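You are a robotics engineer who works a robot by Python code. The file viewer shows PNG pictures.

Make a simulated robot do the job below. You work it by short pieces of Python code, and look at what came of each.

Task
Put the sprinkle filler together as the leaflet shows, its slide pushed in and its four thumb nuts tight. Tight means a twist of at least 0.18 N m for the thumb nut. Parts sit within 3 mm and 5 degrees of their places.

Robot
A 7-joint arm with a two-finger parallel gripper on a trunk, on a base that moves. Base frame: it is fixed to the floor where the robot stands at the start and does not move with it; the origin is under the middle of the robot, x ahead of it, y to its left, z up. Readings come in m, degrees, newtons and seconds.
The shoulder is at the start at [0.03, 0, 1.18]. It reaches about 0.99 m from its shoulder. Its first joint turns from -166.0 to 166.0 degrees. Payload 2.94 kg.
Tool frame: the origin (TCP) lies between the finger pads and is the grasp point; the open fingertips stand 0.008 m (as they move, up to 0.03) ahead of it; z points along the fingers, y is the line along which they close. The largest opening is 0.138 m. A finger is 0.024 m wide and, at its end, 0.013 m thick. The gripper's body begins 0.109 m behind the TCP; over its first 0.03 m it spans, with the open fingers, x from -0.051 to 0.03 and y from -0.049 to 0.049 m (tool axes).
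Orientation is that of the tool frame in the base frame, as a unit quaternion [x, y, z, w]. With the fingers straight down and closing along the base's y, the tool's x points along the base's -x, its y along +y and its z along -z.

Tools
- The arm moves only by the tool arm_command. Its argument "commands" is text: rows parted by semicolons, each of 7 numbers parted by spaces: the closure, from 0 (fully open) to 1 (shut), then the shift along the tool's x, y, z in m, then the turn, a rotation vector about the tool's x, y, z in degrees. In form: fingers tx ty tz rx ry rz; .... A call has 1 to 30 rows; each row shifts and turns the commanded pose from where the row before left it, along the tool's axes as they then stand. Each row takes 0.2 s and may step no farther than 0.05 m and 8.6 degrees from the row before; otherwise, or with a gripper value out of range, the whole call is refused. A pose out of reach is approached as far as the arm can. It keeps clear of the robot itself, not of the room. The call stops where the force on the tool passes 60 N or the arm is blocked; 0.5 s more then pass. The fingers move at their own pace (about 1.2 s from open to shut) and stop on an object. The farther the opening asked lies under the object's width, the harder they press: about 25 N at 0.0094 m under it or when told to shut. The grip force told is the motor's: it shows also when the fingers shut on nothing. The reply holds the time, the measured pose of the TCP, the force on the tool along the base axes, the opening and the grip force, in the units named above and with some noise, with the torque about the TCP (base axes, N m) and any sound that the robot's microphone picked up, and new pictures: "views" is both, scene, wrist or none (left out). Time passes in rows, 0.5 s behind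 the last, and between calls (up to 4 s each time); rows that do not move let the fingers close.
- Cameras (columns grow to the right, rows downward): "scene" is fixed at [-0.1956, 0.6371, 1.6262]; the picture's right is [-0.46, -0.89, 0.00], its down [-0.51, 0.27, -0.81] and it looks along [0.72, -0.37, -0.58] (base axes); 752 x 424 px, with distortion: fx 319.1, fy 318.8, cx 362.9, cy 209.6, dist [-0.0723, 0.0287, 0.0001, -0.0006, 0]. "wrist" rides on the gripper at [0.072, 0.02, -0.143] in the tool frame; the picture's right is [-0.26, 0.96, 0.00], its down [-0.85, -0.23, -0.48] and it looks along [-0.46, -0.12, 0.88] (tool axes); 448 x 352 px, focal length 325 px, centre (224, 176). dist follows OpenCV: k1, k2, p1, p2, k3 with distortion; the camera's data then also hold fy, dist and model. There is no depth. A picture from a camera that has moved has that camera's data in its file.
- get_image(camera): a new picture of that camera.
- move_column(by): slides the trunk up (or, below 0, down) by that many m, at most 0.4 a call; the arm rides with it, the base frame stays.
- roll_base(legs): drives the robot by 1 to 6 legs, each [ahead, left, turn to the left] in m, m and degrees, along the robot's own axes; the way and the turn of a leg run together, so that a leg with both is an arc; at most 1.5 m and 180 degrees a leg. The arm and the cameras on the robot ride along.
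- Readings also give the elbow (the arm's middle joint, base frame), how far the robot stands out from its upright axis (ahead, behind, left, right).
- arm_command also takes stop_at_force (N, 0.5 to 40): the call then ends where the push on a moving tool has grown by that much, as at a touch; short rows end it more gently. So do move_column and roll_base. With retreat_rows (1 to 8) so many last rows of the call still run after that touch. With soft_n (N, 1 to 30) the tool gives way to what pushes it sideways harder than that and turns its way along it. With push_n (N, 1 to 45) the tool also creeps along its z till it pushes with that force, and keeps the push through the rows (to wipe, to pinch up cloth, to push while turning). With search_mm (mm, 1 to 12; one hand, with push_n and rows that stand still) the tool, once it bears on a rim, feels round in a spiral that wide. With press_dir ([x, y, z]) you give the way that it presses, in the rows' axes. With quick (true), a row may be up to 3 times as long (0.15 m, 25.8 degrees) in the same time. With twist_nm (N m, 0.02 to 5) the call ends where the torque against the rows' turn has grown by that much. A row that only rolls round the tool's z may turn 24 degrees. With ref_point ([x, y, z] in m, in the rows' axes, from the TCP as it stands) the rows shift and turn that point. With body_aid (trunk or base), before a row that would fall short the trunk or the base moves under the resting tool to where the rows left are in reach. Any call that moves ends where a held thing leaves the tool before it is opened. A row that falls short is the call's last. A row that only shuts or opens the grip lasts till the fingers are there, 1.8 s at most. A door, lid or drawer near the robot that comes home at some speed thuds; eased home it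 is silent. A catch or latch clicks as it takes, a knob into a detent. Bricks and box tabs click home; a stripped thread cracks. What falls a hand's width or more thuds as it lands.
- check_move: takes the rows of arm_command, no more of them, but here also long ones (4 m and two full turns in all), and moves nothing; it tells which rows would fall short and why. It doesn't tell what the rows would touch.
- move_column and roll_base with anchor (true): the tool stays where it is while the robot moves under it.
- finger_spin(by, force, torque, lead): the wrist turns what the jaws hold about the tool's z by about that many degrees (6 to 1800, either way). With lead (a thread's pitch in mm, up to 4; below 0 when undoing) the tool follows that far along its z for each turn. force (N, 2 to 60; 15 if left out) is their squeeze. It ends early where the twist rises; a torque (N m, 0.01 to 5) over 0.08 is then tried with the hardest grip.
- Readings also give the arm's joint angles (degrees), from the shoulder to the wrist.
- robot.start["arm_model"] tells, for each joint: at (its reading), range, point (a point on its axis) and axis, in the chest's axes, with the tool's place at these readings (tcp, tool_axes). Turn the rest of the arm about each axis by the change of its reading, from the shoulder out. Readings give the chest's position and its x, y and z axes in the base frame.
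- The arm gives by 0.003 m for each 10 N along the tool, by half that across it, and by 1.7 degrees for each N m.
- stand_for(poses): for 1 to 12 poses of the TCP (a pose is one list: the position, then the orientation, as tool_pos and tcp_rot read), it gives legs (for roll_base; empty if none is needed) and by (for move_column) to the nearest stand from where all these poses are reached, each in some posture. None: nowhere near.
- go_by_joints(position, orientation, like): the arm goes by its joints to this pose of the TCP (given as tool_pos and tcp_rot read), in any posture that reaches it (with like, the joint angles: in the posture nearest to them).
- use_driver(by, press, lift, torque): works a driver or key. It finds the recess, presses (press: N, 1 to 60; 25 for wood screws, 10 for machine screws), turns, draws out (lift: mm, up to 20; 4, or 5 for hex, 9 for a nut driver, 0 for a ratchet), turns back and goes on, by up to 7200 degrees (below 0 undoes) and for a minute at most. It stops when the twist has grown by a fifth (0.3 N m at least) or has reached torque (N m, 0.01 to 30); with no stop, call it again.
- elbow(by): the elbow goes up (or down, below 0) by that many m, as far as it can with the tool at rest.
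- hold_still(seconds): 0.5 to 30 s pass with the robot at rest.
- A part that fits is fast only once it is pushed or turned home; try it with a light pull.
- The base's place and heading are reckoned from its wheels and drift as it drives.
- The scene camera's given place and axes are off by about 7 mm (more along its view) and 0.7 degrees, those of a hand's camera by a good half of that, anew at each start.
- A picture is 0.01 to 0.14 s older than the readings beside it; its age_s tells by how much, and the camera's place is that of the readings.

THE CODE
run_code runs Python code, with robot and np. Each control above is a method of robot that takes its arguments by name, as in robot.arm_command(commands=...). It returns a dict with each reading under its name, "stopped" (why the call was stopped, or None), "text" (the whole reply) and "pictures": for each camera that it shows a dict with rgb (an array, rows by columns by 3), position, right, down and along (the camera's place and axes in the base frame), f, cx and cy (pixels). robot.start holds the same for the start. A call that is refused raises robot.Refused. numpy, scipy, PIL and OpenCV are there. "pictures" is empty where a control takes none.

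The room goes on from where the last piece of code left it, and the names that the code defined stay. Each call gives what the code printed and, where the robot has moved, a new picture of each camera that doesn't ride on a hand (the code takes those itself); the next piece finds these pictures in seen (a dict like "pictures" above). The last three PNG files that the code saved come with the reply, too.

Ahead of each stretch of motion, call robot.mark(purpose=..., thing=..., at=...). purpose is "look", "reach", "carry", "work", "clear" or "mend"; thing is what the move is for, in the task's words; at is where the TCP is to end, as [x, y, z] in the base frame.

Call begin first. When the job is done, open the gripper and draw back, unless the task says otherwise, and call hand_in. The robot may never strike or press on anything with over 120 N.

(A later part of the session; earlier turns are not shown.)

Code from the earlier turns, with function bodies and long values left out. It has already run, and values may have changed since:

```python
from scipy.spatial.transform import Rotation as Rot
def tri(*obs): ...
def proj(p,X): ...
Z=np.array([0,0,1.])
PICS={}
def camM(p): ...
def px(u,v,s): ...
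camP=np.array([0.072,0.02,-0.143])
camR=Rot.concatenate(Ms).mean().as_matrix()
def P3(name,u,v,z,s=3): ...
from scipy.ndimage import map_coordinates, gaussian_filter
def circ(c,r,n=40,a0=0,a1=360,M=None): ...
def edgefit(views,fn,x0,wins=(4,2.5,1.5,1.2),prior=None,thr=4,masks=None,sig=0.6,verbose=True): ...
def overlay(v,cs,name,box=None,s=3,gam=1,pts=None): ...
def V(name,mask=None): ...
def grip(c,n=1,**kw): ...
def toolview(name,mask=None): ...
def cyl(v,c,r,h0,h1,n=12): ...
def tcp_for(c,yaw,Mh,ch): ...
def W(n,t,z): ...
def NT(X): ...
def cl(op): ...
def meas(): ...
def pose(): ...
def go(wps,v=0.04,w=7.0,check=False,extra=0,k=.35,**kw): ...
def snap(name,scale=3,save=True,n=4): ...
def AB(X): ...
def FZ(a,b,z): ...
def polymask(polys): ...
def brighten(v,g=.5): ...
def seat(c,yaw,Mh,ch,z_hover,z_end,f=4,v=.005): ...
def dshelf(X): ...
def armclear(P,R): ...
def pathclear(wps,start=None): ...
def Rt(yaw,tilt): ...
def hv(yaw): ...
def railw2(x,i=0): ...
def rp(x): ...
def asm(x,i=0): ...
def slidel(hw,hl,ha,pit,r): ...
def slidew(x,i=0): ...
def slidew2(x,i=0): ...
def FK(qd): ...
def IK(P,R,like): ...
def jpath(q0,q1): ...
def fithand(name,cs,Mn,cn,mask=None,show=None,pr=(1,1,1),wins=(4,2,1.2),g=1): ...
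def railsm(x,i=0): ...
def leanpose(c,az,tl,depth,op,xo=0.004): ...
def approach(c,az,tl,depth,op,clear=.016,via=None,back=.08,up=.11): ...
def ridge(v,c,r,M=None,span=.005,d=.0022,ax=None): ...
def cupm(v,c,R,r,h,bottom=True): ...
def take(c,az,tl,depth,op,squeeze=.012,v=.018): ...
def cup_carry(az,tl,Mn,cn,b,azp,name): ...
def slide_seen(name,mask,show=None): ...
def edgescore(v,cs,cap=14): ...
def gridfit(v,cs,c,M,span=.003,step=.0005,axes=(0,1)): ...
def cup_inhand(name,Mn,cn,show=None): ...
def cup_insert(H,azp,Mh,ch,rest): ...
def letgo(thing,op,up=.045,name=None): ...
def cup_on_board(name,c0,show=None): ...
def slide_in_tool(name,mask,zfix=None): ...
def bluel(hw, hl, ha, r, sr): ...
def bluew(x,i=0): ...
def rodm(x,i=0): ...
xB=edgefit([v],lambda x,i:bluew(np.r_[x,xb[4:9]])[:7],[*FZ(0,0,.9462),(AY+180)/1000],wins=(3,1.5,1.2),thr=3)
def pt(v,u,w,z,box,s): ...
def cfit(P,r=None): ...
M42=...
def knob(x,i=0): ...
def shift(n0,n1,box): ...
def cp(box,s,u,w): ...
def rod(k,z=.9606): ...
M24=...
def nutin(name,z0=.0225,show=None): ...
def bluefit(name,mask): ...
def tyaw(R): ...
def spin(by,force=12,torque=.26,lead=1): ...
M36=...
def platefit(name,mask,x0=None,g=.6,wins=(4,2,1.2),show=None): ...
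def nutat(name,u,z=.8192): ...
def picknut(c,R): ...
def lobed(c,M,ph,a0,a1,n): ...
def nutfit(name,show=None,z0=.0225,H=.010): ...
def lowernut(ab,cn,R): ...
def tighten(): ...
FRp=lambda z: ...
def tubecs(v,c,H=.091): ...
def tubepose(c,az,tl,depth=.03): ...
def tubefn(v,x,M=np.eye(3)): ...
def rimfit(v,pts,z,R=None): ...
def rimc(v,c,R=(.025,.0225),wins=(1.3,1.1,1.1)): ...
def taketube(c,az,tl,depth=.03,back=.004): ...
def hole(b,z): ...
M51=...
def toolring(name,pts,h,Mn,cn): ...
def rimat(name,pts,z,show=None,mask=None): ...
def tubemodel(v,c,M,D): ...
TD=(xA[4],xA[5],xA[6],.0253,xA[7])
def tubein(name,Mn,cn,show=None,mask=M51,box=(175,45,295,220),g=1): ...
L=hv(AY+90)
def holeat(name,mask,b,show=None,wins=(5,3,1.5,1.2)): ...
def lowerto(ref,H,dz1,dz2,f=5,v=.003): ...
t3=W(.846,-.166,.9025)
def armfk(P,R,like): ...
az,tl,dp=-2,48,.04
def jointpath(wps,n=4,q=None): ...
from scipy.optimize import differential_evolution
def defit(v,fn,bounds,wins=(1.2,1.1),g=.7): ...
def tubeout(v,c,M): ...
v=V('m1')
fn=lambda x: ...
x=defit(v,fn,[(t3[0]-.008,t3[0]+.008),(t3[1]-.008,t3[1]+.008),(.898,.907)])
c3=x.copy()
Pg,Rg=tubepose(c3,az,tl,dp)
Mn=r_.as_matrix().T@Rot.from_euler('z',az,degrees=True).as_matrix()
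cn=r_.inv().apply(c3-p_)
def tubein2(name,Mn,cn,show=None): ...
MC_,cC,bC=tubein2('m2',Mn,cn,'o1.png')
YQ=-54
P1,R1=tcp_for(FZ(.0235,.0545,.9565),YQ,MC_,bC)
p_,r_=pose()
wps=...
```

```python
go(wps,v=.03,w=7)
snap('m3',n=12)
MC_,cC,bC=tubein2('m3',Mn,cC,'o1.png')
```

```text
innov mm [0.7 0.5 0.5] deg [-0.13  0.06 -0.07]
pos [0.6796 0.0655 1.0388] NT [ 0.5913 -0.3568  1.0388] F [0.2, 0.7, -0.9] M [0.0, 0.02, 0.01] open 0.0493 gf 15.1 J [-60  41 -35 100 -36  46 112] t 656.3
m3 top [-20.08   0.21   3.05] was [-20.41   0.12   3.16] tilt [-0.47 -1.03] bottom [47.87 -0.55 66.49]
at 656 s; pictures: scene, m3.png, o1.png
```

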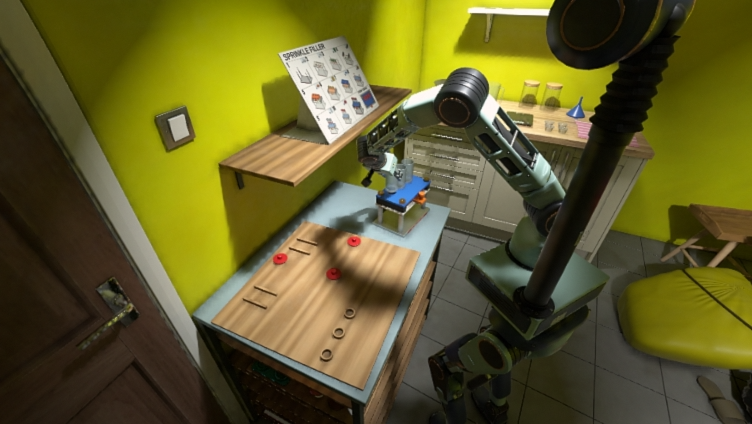

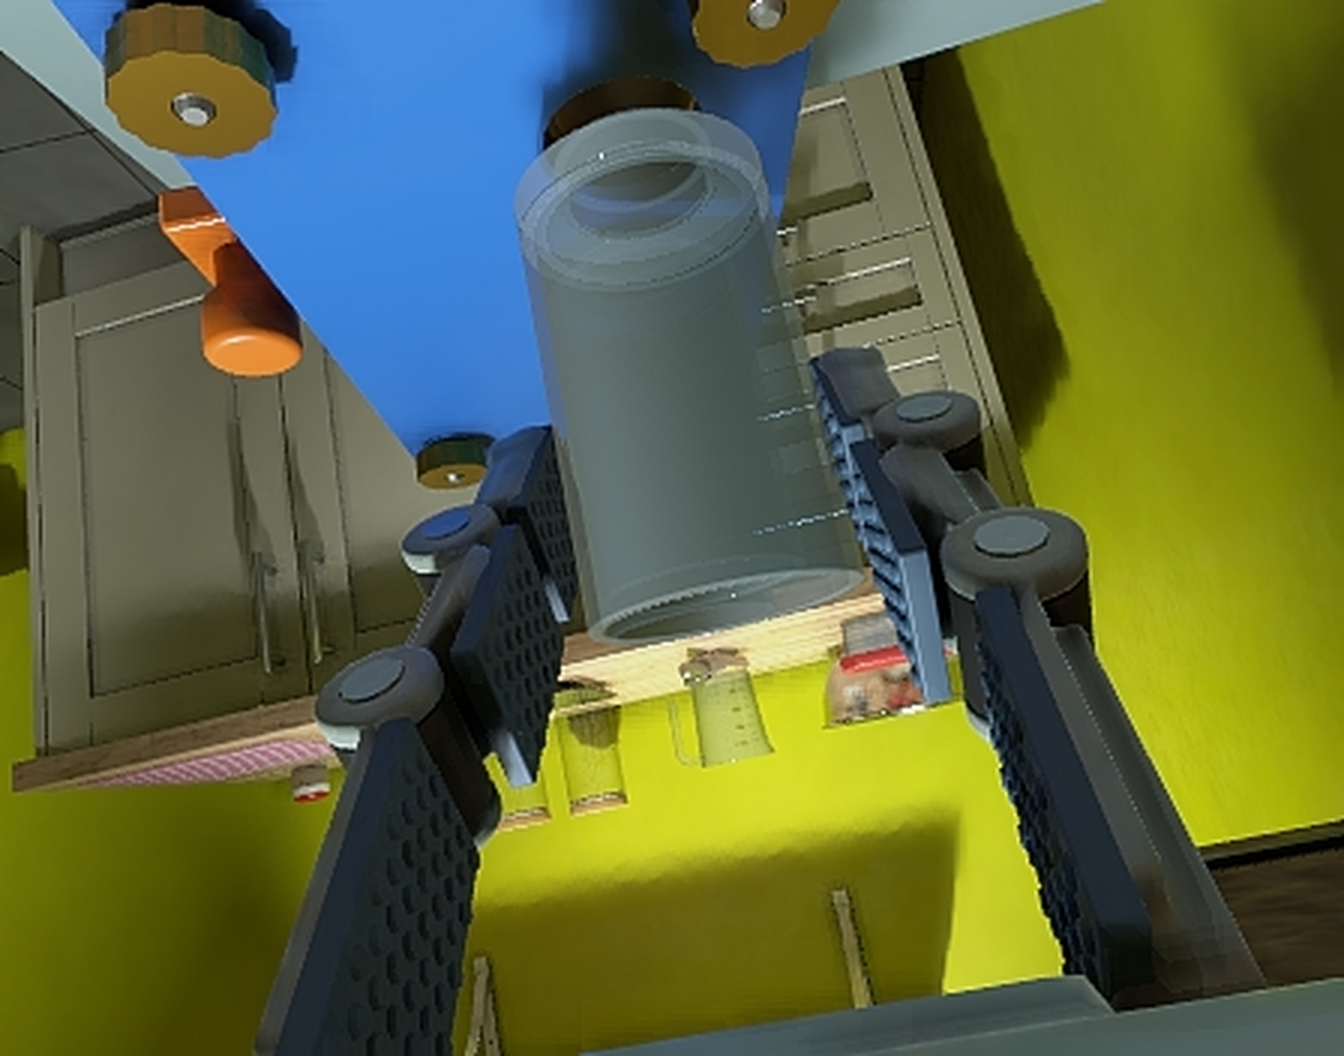

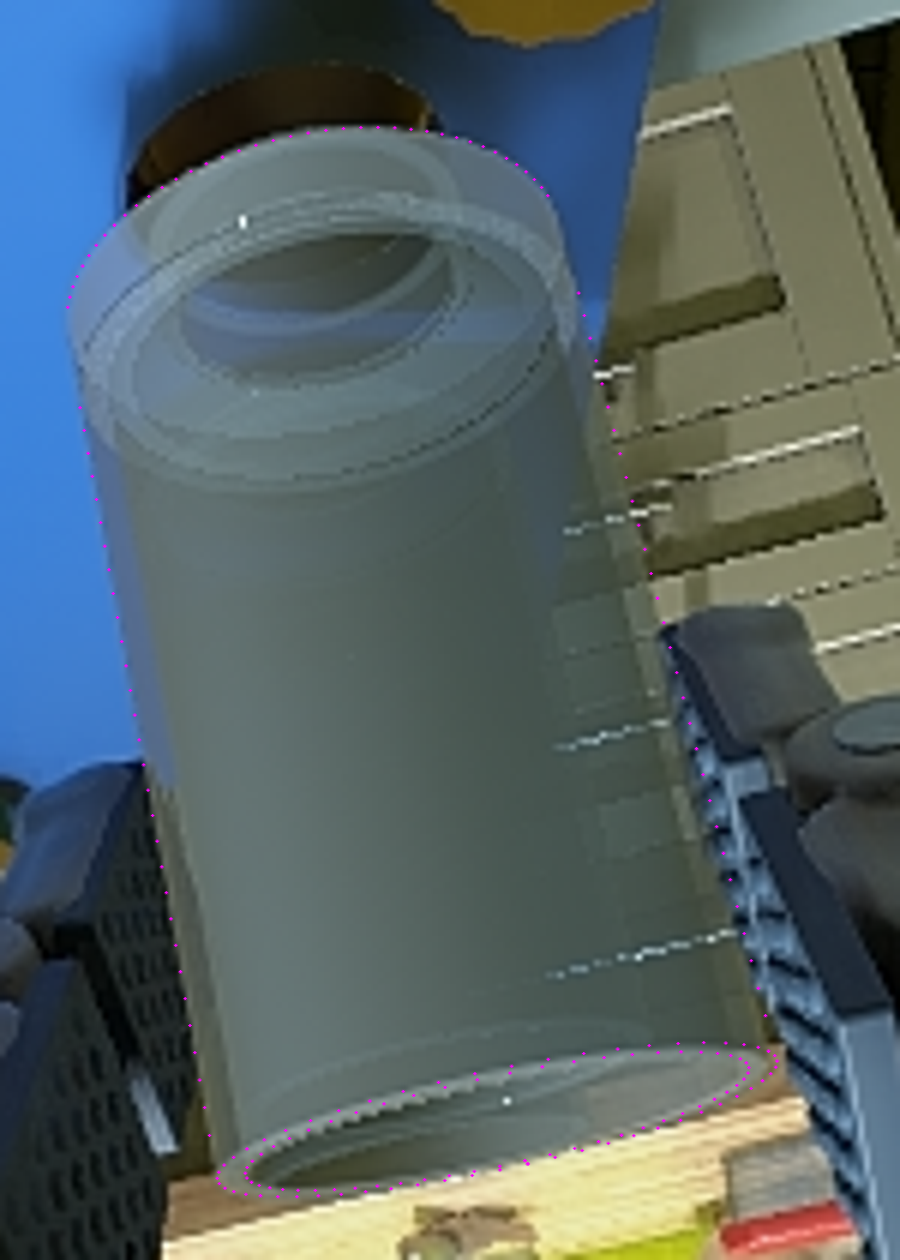

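```python
def tubeout2(v,c,M,R,h1):
    cam=M.T@(v['position']-c);a0=np.degrees(np.arctan2(cam[1],cam[0]))
    cs=[circ([0,0,0],R,56),circ([0,0,0],R-.0025,56)]+cyl(dict(position=cam),np.zeros(3),R,-.078,-.035,30)+[circ([0,0,-h1],R,40,a0-70,a0+70)]
    return [c+q@M.T for q in cs]
vs=[V('m1'),V('m2',M51)];yv=hv(az+90)
def fn(x,i):
    M=Rot.from_rotvec(hv(az)*x[6]*i).as_matrix();return tubeout2(vs[i],np.array(x[:3])+yv*x[5]*i,M,x[3],x[4])
x=edgefit(vs,fn,[*c3,.0253,.0859,0,-.007],wins=(1.3,1.1,1.1),thr=2.5);print(NT(x[:3]))
P2=PICS['m2'];M2=camM(P2)@camR.T;p2=P2['position']-M2@camP
bot=x[:3]+yv*x[5]-Rot.from_rotvec(hv(az)*x[6]).as_matrix()[:,2]*(x[4]+.007);bD=M2.T@(bot-p2);print('bottom in tool',bD*1000)
v=V('m3',M51|polymask([[(505,200),(560,125),(670,100),(770,150),(870,580),(600,650)],[(95,0),(300,0),(285,165),(105,165)],[(685,0),(845,0),(790,72),(700,60)],[(150,185),(215,190),(310,330),(300,380),(195,380)],[(405,425),(500,425),(500,495),(410,495)]]))
overlay(v,[],'o2.png',box=(25,0,105,60),s=12)
w,xp=platefit('m3',v['mask'],show='o1.png',wins=(5,3,1.5,1.2));M=Rot.from_rotvec(xp[3:]).as_matrix();H=xB[:3]+xp[:3]+M@(FZ(.024,.0548,xB[2])-xB[:3]);print('hole',AB(H))
for z in(.9478,.9488):print(z,[AB(P3('m3',*u,z+.012)).round(4) for u in[(193,106),(764,8),(452,474)]],cfit([AB(P3('m3',*u,z)) for u in[(544,135),(556,108),(590,87),(640,76),(680,84),(698,102),(655,200),(590,198)]]))
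p_,r_=pose();print('bottom',AB(p_+r_.apply(bD)),AB(p_+r_.apply(bC)))
```

```text
fit [ 0.7741  0.3707  0.9022  0.0254  0.0873  0.0003 -0.0088] n [179, 160] med 0.24
[ 0.849  -0.168   0.9022]
bottom in tool [47.9262 -0.7713 68.2944]
m3 plate shift [ 0.22 -1.24 -0.15] turn [-0.02 -0.17 -0.09]
hole [0.0237 0.0536 0.9476]
0.9478 [array([-0.0474,  0.0958,  0.9598]), array([0.0477, 0.0961, 0.9598]), array([-0.0481, -0.0956,  0.9598])] (array([0.0245, 0.0501, 0.0201]), np.float64(0.0012125371038816614))
0.9488 [array([-0.0469,  0.0969,  0.9608]), array([0.0473, 0.0973, 0.9608]), array([-0.0476, -0.0929,  0.9608])] (array([0.0244, 0.0515, 0.0199]), np.float64(0.0012033843793254047))
bottom [0.0238 0.0569 0.9573] [0.0238 0.0582 0.9585]
at 656 s; pictures: o2.png, o1.png
```

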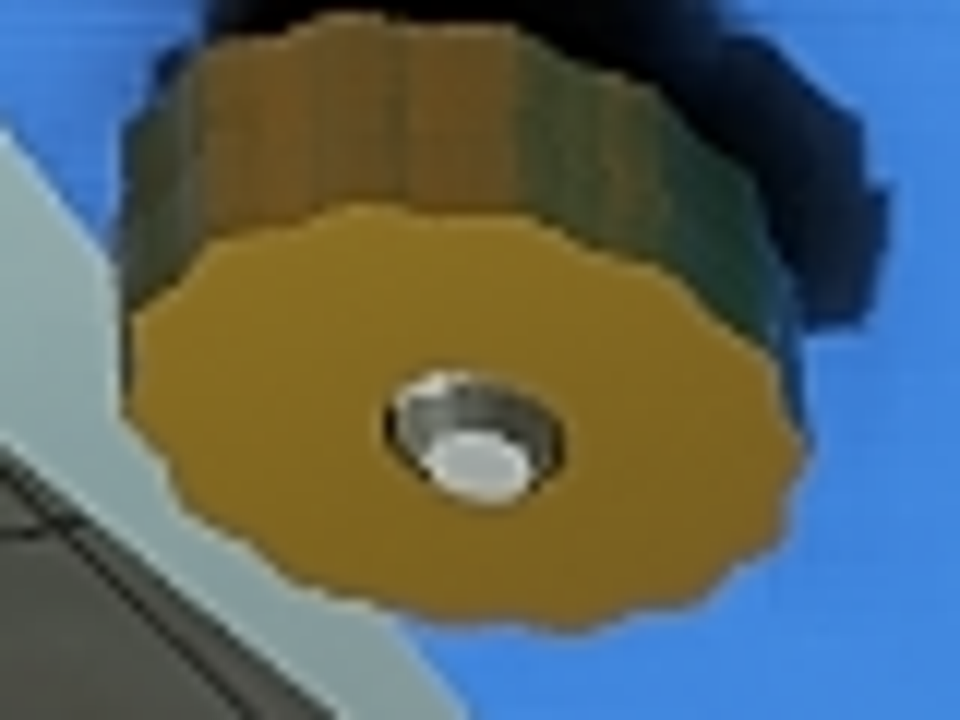

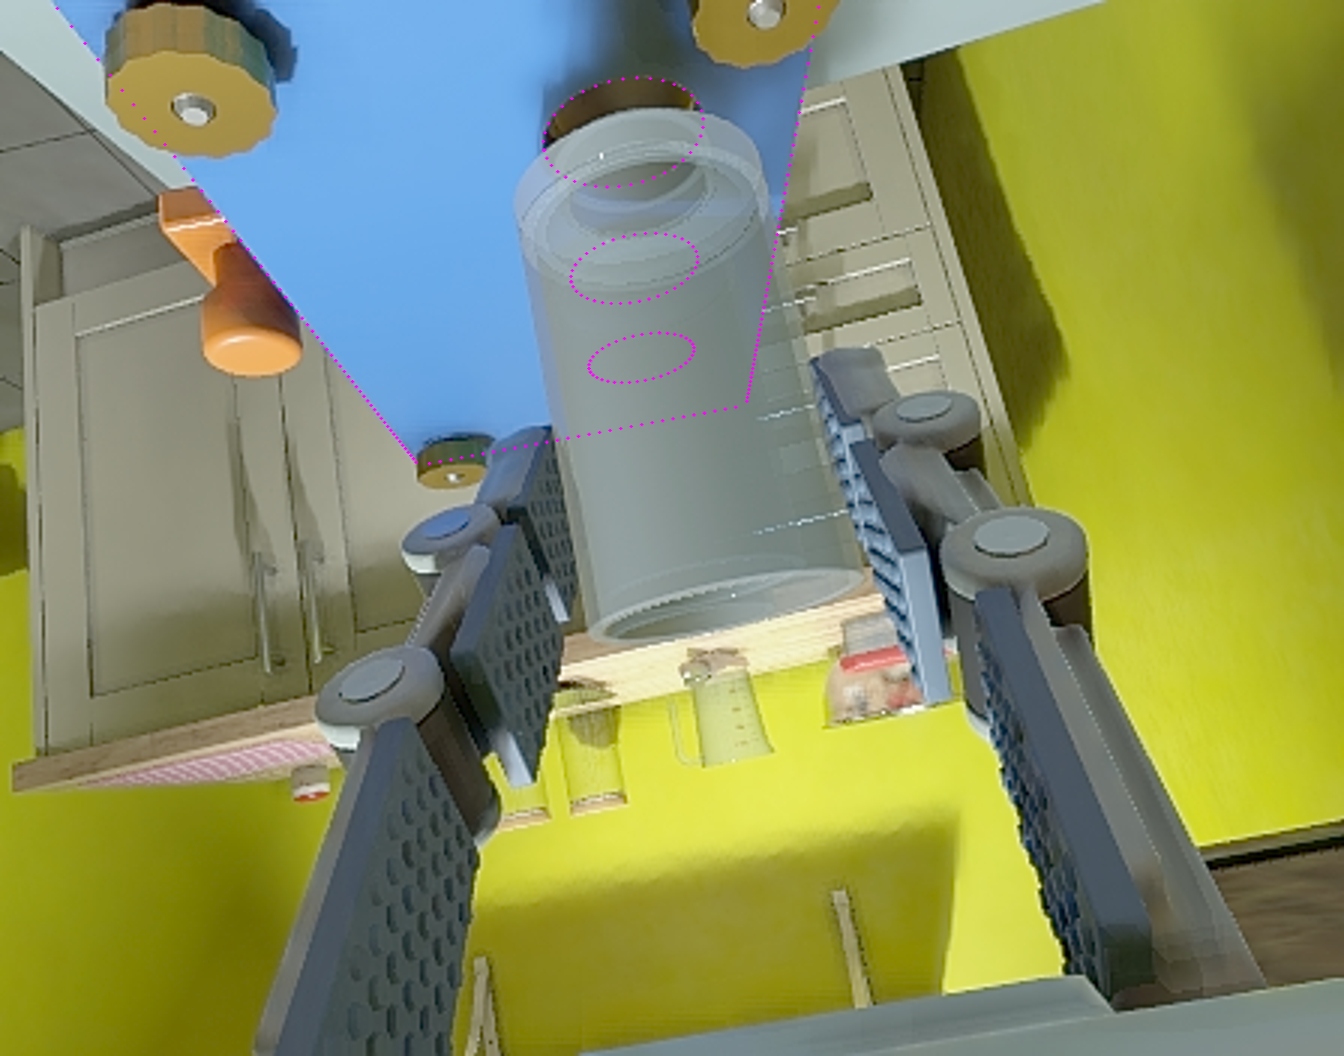

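```python
r=lowerto(bD,FZ(.0238,.0528,0),.005,.022,f=3.5,v=.0025)
snap('m4',n=12)
```

```text
innov mm [0.2 1.  0. ] deg [-0.05  0.05 -0.05]
pos [0.6814 0.0618 1.0338] NT [ 0.5905 -0.3608  1.0338] F [0.5, -0.5, -1.0] M [-0.02, 0.01, 0.04] open 0.0493 gf 14.8 J [-60  41 -35 101 -36  45 112] t 657.0
   innov mm [ 0.2  1.  -0. ] deg [-0.1   0.02  0.03]
pos [0.6814 0.0618 1.0235] NT [ 0.5905 -0.3608  1.0235] F [0.5, -0.1, -0.1] M [-0.02, -0.05, 0.03] open 0.0493 gf 14.7 J [-60  43 -35 101 -36  44 113] t 659.0
  > stopped in row 7: the force on the tool changed by as much as was asked; the commanded pose now lies on the row's line, as far along as the tool got
ref at [0.0238 0.0528 0.942 ]
at 659 s; pictures: scene, m4.png
```

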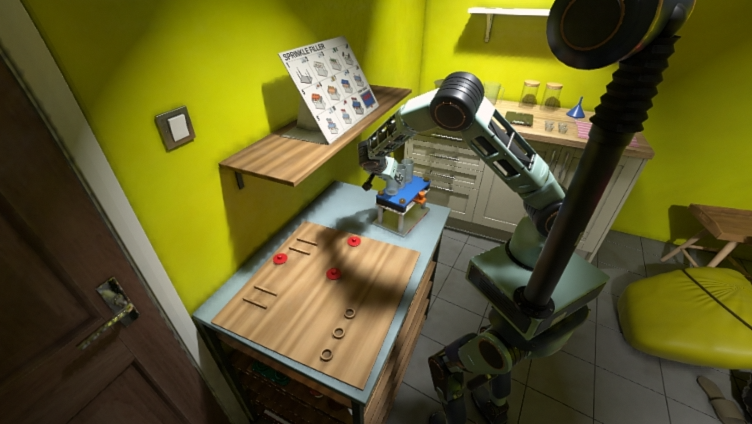

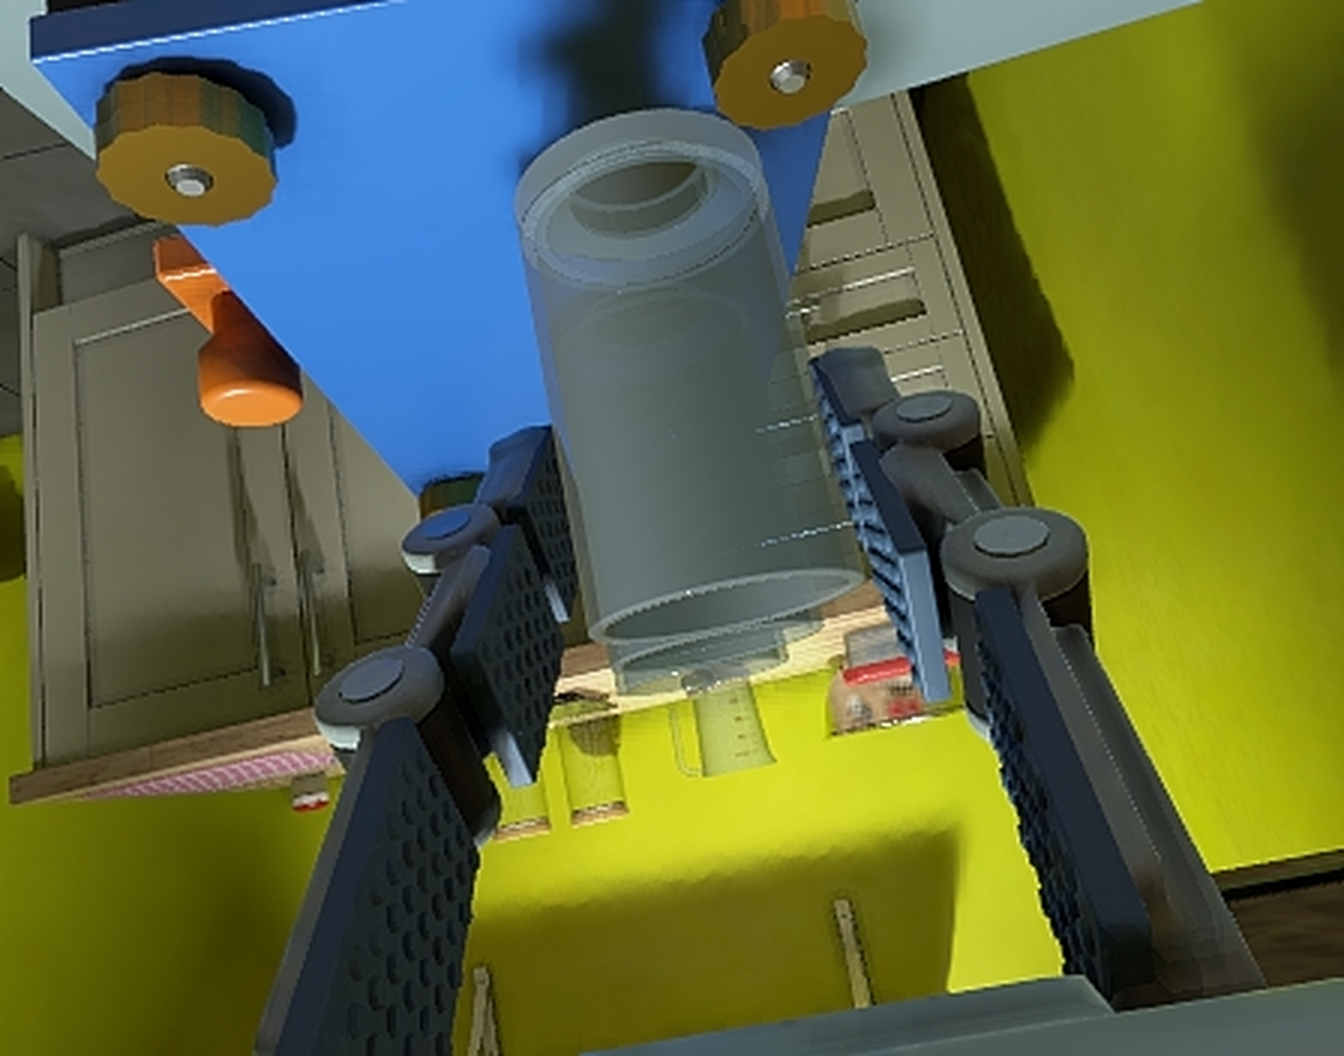

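```python
vs=[V('j1',M42),V('g2',M24),V('g1',M42),V('l1')]
def lidcs(v,c,Rd,Rk,hk,M=np.eye(3)):
    cam=M.T@(v['position']-c);a0=np.degrees(np.arctan2(cam[1],cam[0]))
    cs=[circ([0,0,0],Rd,48,a0+70,a0+290),circ([0,0,hk],Rk,24,a0+80,a0+280)]+cyl(dict(position=cam),np.zeros(3),Rk,.003,hk-.002,8)
    return [c+q@M.T for q in cs]
X,e=tri((vs[0],*px(258,412,3)),(vs[1],*px(80,956,3)),(vs[2],*px(135,877,3)),(vs[3],*px(996,763,3)));print('knob top',NT(X),e)
X2,e=tri((vs[0],*px(284,375,3)),(vs[1],*px(108,905,3)),(vs[2],*px(161,830,3)),(vs[3],*px(988,737,3)));print('disc',NT(X2),e)
overlay(vs[0],[],'o1.png',box=(40,70,150,180),s=9,gam=.5)
overlay(vs[1],[],'o2.png',box=(0,262,90,340),s=11,gam=.8)
overlay(V('j1'),[],'o3.png',box=(165,312,250,352),s=12,gam=.6)
```

```text
knob top [ 0.6552 -0.0093  0.8297] [0.0005, 0.0007, 0.0004, 0.0004]
disc [ 0.6545 -0.0095  0.8149] [0.0005, 0.0003, 0.0005, 0.0011]
at 659 s; pictures: o1.png, o2.png, o3.png
```

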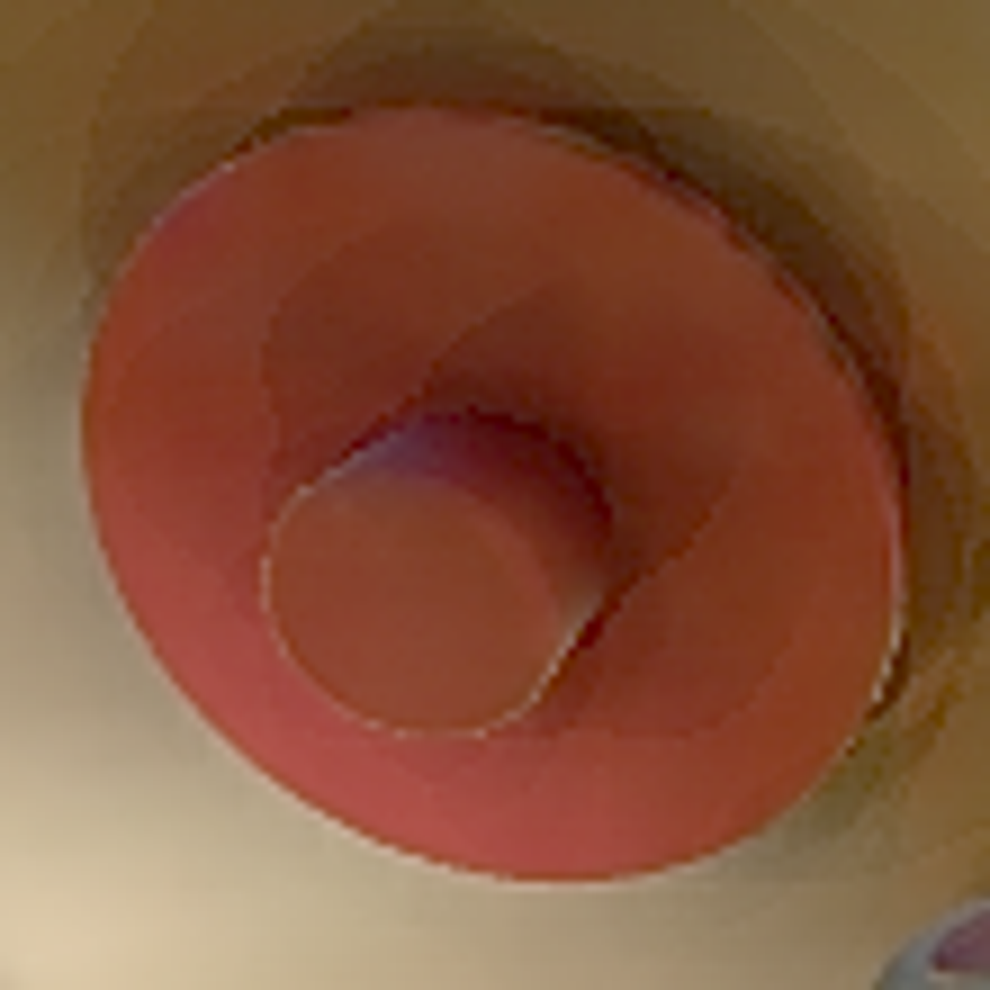

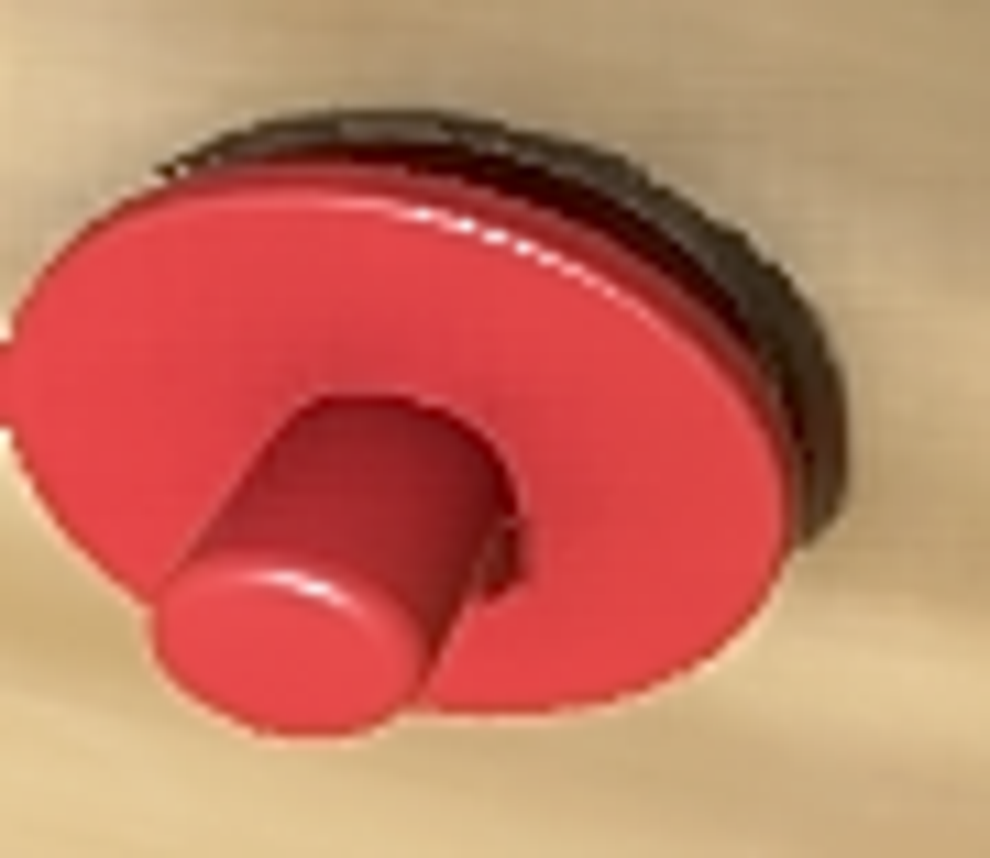

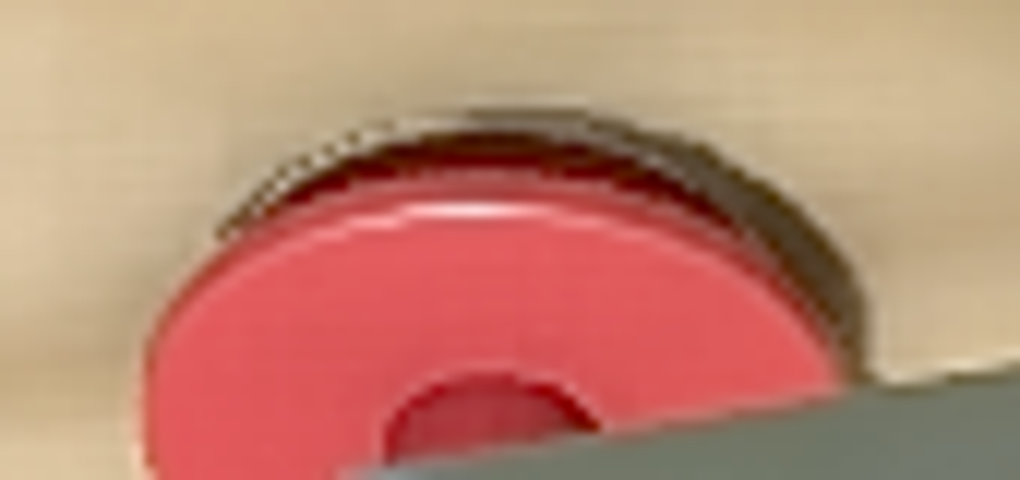

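```python
def lidcs(v,c,D,M=np.eye(3),plug=False):
    Rd,Rk,hk,td=D[:4]
    cam=M.T@(v['position']-c);a0=np.degrees(np.arctan2(cam[1],cam[0]))
    cs=[circ([0,0,0],Rd-.0003,40,a0+95,a0+265),circ([0,0,-td],Rd-.0003,40,a0-80,a0+80),circ([0,0,hk],Rk-.0004,20,a0+95,a0+265),circ([0,0,0],Rk,16,a0-75,a0+75)]+cyl(dict(position=cam),np.zeros(3),Rk,.003,hk-.003,6)
    return [c+q@M.T for q in cs]
vs=[brighten(V('j1',M42),.6),V('g2',M24),V('g1',M42),V('l1')]
def fn(x,i): return lidcs(vs[i],np.array(x[:3])+np.r_[x[7+2*i:9+2*i],0],x[3:7])
xl=edgefit(vs,fn,[*W(.6548,-.0094,.8158),.0265,.009,.0145,.003]+[0]*8,wins=(2,1.5,1.2),thr=2.5,prior=[1]*7+[.0002]*8);print(NT(xl[:3]));LD=xl[3:7]
overlay(vs[1],fn(xl,1)+[circ(np.r_[xl[:2]+xl[9:11],.808],.0215,60)],'o2.png',box=(0,262,90,340),s=11,gam=.8)
overlay(vs[0],fn(xl,0),'o1.png',box=(40,70,150,180),s=9)
v=V('j1');print('lid1',NT(np.r_[rimfit(v,[cp((165,312),12,*u) for u in[(143,420),(165,320),(260,225),(480,168),(700,230),(790,300),(840,380)]],xl[2]-.003)[:2],0]))
```

```text
fit [ 0.5232  0.3824  0.8177  0.0259  0.0082  0.0146  0.0034  0.0006  0.0004 -0.0005 -0.     -0.0006 -0.      0.0005 -0.0002] n [111, 102, 109, 97] med 0.21
[ 0.6544 -0.009   0.8177]
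lid1 [0.8674 0.0076 0.    ]
at 659 s; pictures: o2.png, o1.png
```

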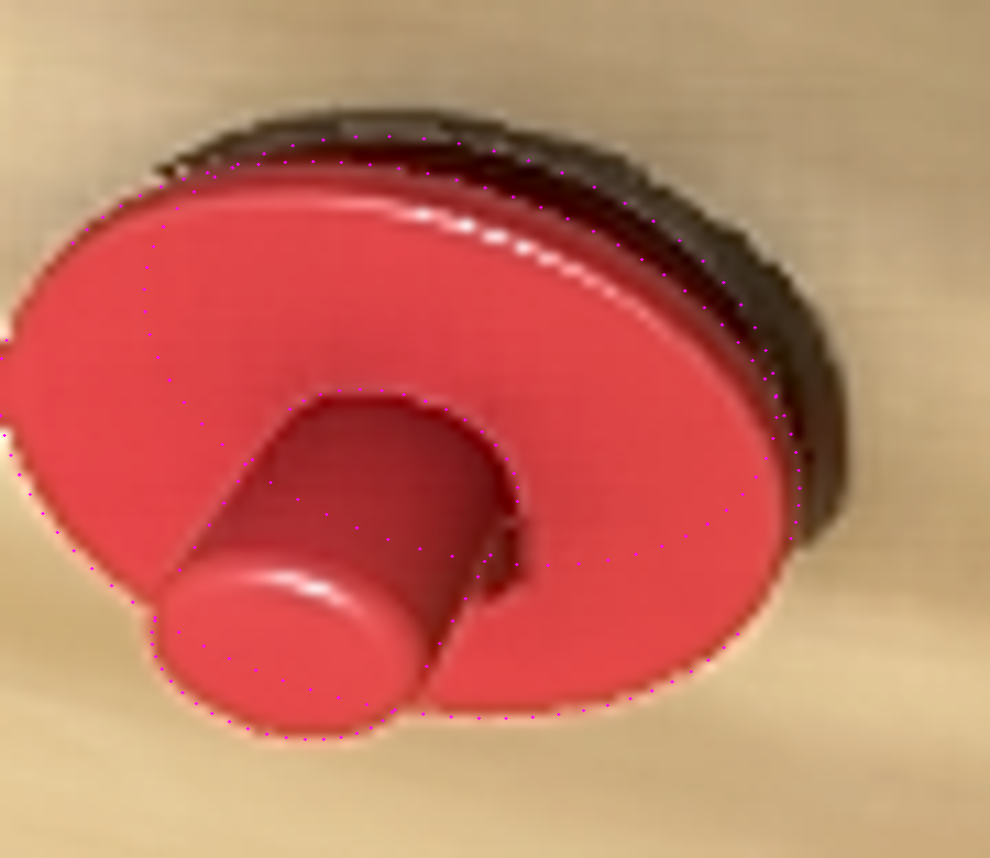

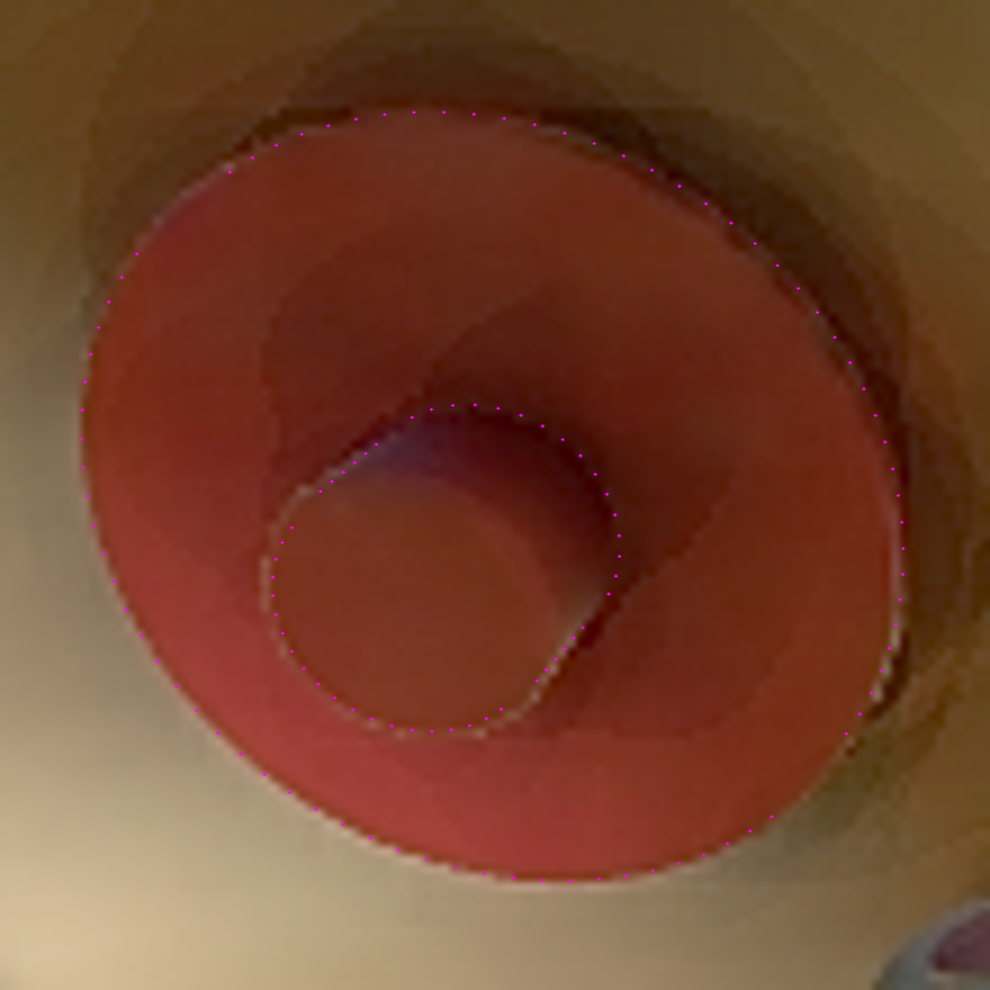

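```python
ZL=.8174;HK=.0147
l1_=W(.8674,.0076,ZL)
def lidpose(c,az,tl):
    xo=.007 if tl>20 else .003*tl/15;low=(.012-xo)*np.sin(np.radians(tl))
    return leanpose(np.array(c)+Z*HK,az,tl,HK-.0028-low,.017,xo=xo)
for tl in(32,36):
    for az in(10,20,30):
        Pg,Rg=lidpose(l1_,az,tl);q,d1,d2=armfk(Pg+Z*.02,Rg,[-55,65,-10,60,-30,30,60]);print(tl,az,q.round(),round(d1,3),round(d2,3),np.round(armclear(Pg+Z*.02,Rg),3))
az,tl=20,35
Pg,Rg=lidpose(l1_,az,tl);p_,r_=pose()
wps=[(p_-r_.apply([0,0,.035])-hv(YQ)*.02,r_,None),(W(.62,-.19,1.02),Rt(-32,44),cl(.05)),(W(.73,-.02,.93),Rt(5,38),cl(.036)),(Pg-hv(az)*.06+Z*.045,Rt(az-1,tl),None),(Pg-hv(az)*.025+Z*.02,Rg,None)]
jointpath(wps+[(Pg,Rg,None)],2)
```

```text
32 10 [-58.  73.  -7.  49. -26.  39.  63.] 0.05 0.124 [0.055 0.079 0.221 0.674]
32 20 [-55.  69.  -3.  56. -28.  30.  54.] 0.05 0.124 [0.056 0.078 0.218 0.658]
32 30 [-50.  67.   3.  61. -31.  25.  44.] 0.051 0.124 [0.056 0.078 0.218 0.646]
36 10 [-62.  71. -12.  54. -28.  33.  70.] 0.065 0.129 [0.068 0.091 0.233 0.663]
36 20 [-59.  68.  -9.  62. -31.  24.  61.] 0.066 0.129 [0.07  0.089 0.23  0.644]
36 30 [-54.  65.  -3.  66. -34.  17.  51.] 0.067 0.129 [0.072 0.089 0.229 0.631]
[ 0.591 -0.338  1.035] [-62  41 -35 101 -36  47 113] fore 0.108 body 0.049 elbow-up 0.108 cam 0.131
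[ 0.591 -0.315  1.047] [-64  39 -34 101 -35  50 114] fore 0.111 body 0.049 elbow-up 0.111 cam 0.123
[ 0.605 -0.253  1.034] [-70  38 -32 105 -39  45 114] fore 0.130 body 0.049 elbow-up 0.130 cam 0.142
[ 0.62 -0.19  1.02] [-75  37 -30 107 -42  41 114] fore 0.148 body 0.052 elbow-up 0.148 cam 0.161
[ 0.675 -0.105  0.975] [-75  42 -25 103 -46  31 108] fore 0.136 body 0.045 elbow-up 0.136 cam 0.183
[ 0.73 -0.02  0.93] [-72  49 -18  94 -49  23  99] fore 0.117 body 0.074 elbow-up 0.117 cam 0.204
[0.764 0.004 0.914] [-66  53 -12  86 -49  23  90] fore 0.095 body 0.091 elbow-up 0.095 cam 0.205
[0.798 0.028 0.897] [-60  58  -4  77 -48  24  79] fore 0.078 body 0.103 elbow-up 0.078 cam 0.209
[0.815 0.023 0.885] [-58  61  -2  73 -47  24  76] fore 0.075 body 0.115 elbow-up 0.077 cam 0.218
[0.832 0.018 0.872] [-56  64  -1  68 -47  25  73] fore 0.073 body 0.128 elbow-up 0.077 cam 0.228
[0.844 0.015 0.862] [-55  67   0  64 -46  26  71] fore 0.074 body 0.138 elbow-up 0.079 cam 0.237
[0.856 0.011 0.852] [-53  70   2  59 -46  27  69] fore 0.075 body 0.148 elbow-up 0.082 cam 0.247
at 659 s; pictures: none, as the robot has not moved
```

```python
robot.mark(purpose='clear',thing='clear tube',at=wps[0][0].tolist())
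grip(cl(.072));go([(wps[0][0]-hv(YQ)*.004+Z*.01,wps[0][1],None)],v=.028)
snap('m5',n=12)
robot.mark(purpose='reach',thing='red lid',at=Pg.tolist())
go(wps[1:],v=.038,w=7)
snap('n1',n=12)
```

```text
pos [0.6814 0.0618 1.0235] NT [ 0.5905 -0.3608  1.0235] F [-0.4, 0.7, 0.1] M [0.01, 0.0, 0.01] open 0.0727 gf 0.0 J [-60  43 -35 101 -36  44 113] t 659.5
  > mean force: [-0.08, -0.02, 0.02]
   innov mm [-1.1  2.2 -0.1] deg [-0.05  0.01 -0.  ]
pos [0.6517 0.1028 1.0572] NT [ 0.5911 -0.3102  1.0572] F [0.2, -1.2, -0.1] M [-0.01, 0.03, -0.04] open 0.0727 gf 0.0 J [-65  38 -34 100 -35  51 113] t 660.6
   innov mm [ 0.6  0.1 -0.7] deg [-0.01 -0.03 -0.1 ]
pos [0.6498 0.5101 0.8721] NT [0.8322 0.018  0.8721] F [-1.0, 0.1, 0.3] M [0.01, -0.03, 0.0] open 0.0357 gf 0.0 J [-56  64  -2  68 -45  25  72] t 663.8
at 664 s; pictures: scene, m5.png, n1.png
```

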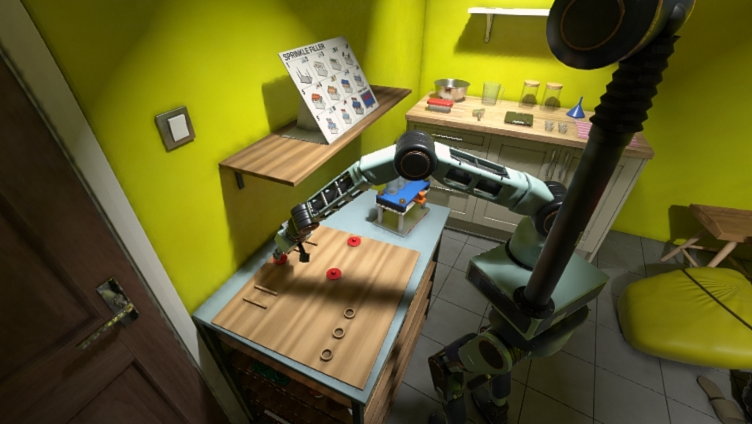

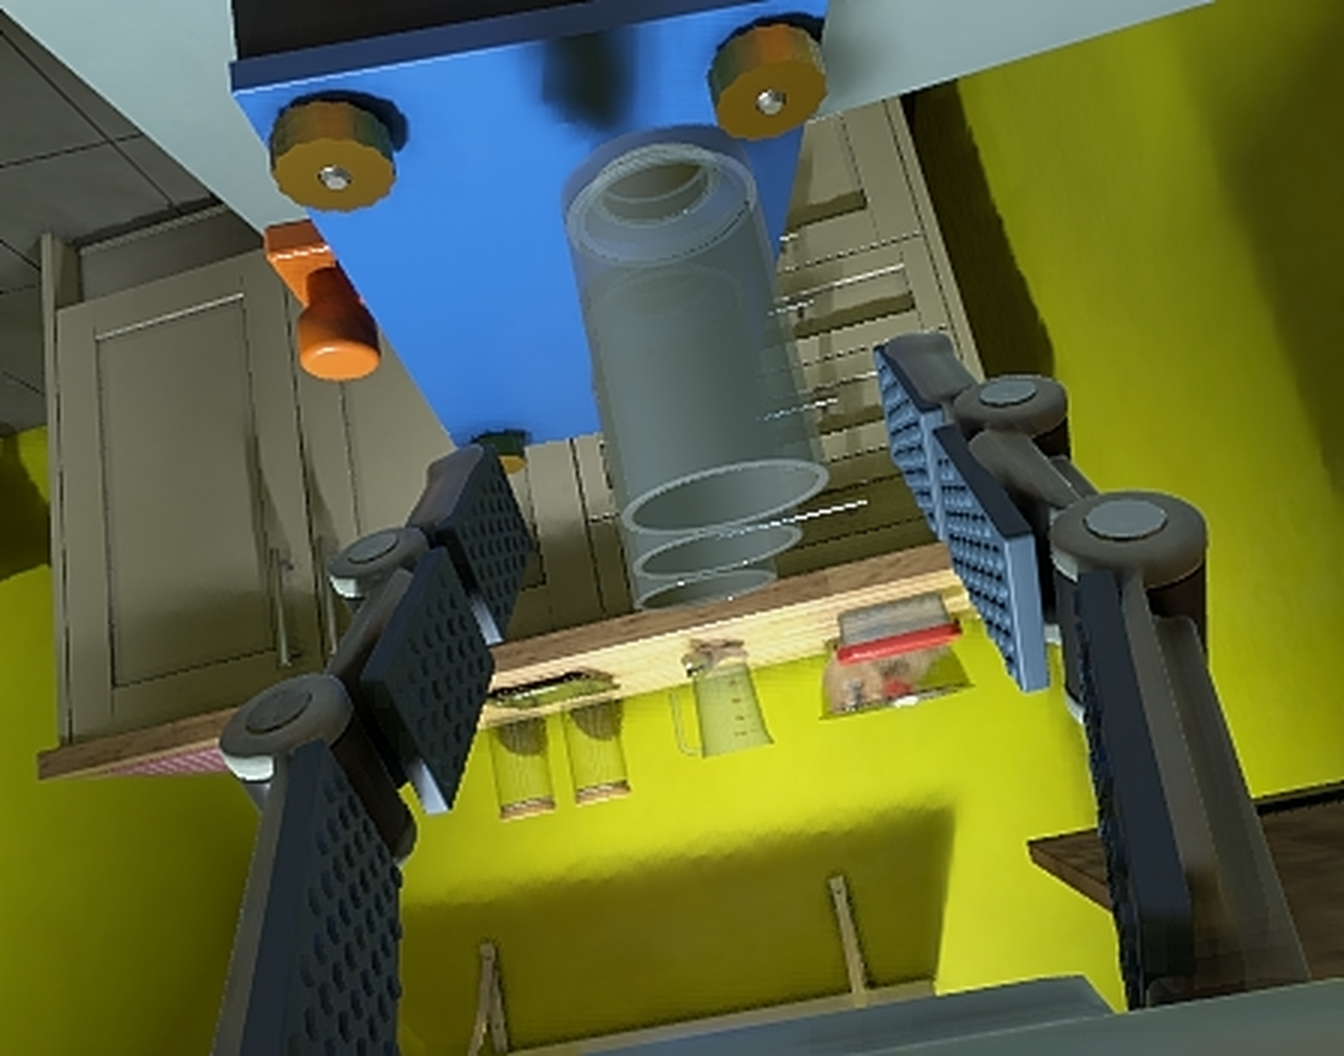

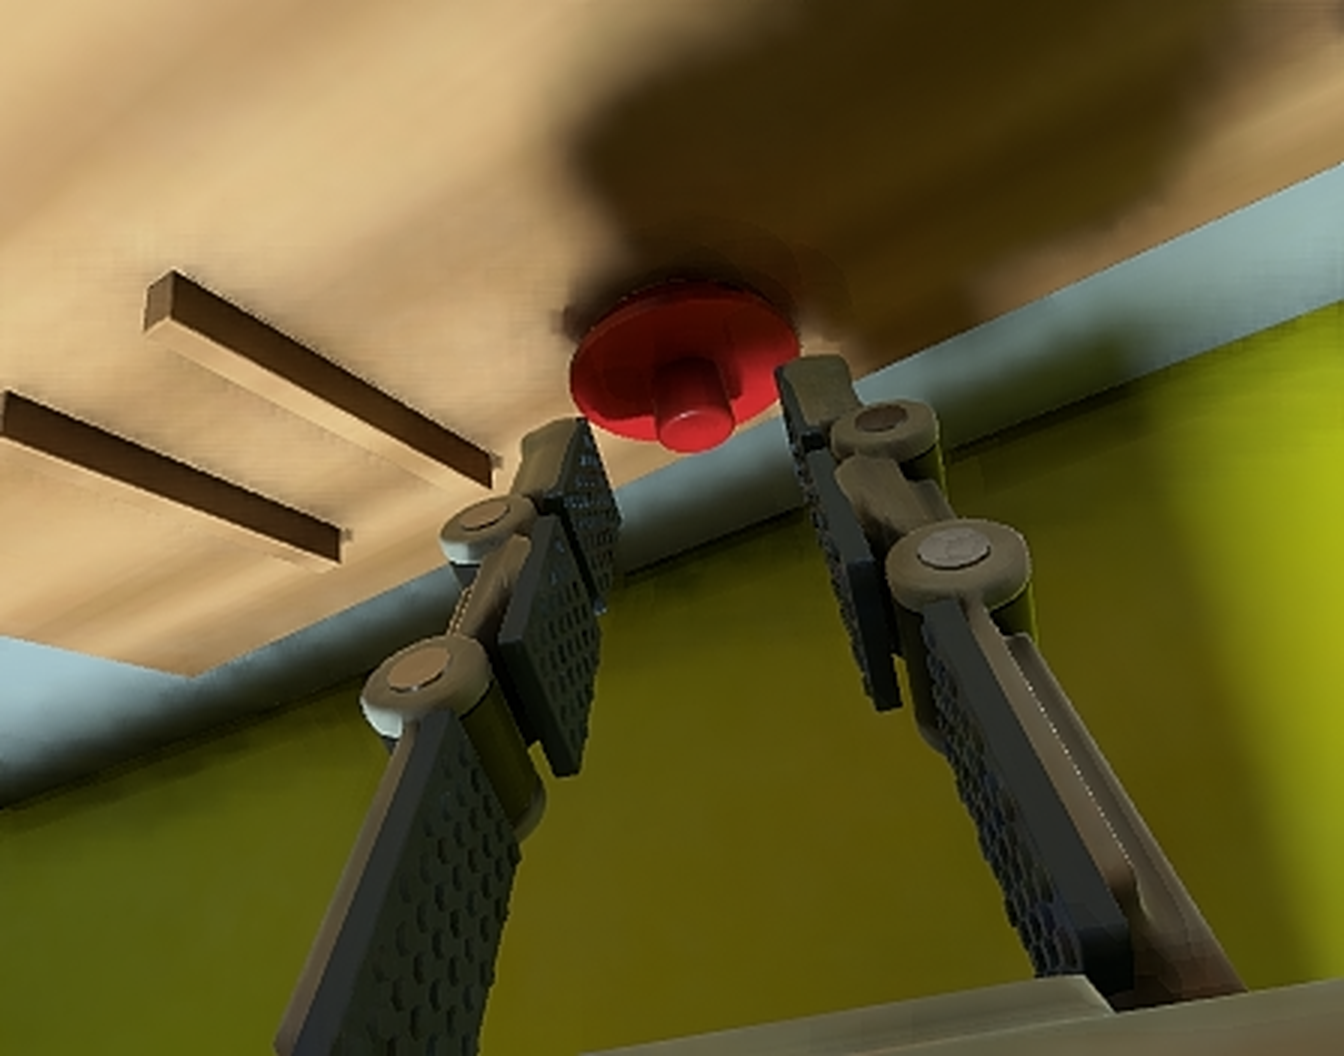

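```python
def lidat(name,c0,mask,show=None,dz=.0012):
    v=brighten(V(name,mask),.6);fn=lambda x:lidcs(v,np.array(x[:3]),LD)
    x=defit(v,fn,[(c0[0]-.007,c0[0]+.007),(c0[1]-.007,c0[1]+.007),(ZL-dz,ZL+dz)]);print('lid',NT(x))
    if show:
        u=proj(v,x)[0].astype(int);overlay(v,fn(x),show,box=(u[0]-55,u[1]-50,u[0]+55,u[1]+50),s=9)
    return x
c=lidat('n1',l1_,M36,'o1.png')
X,e=tri((V('n1'),*proj(V('n1'),c+Z*HK)[0]),(V('i3'),*px(608,1020,3)));print(NT(X),e)
```

```text
lid [0.8659 0.0066 0.8181]
[0.8654 0.0062 0.8318] [0.0011, 0.0011]
at 664 s; pictures: o1.png
```

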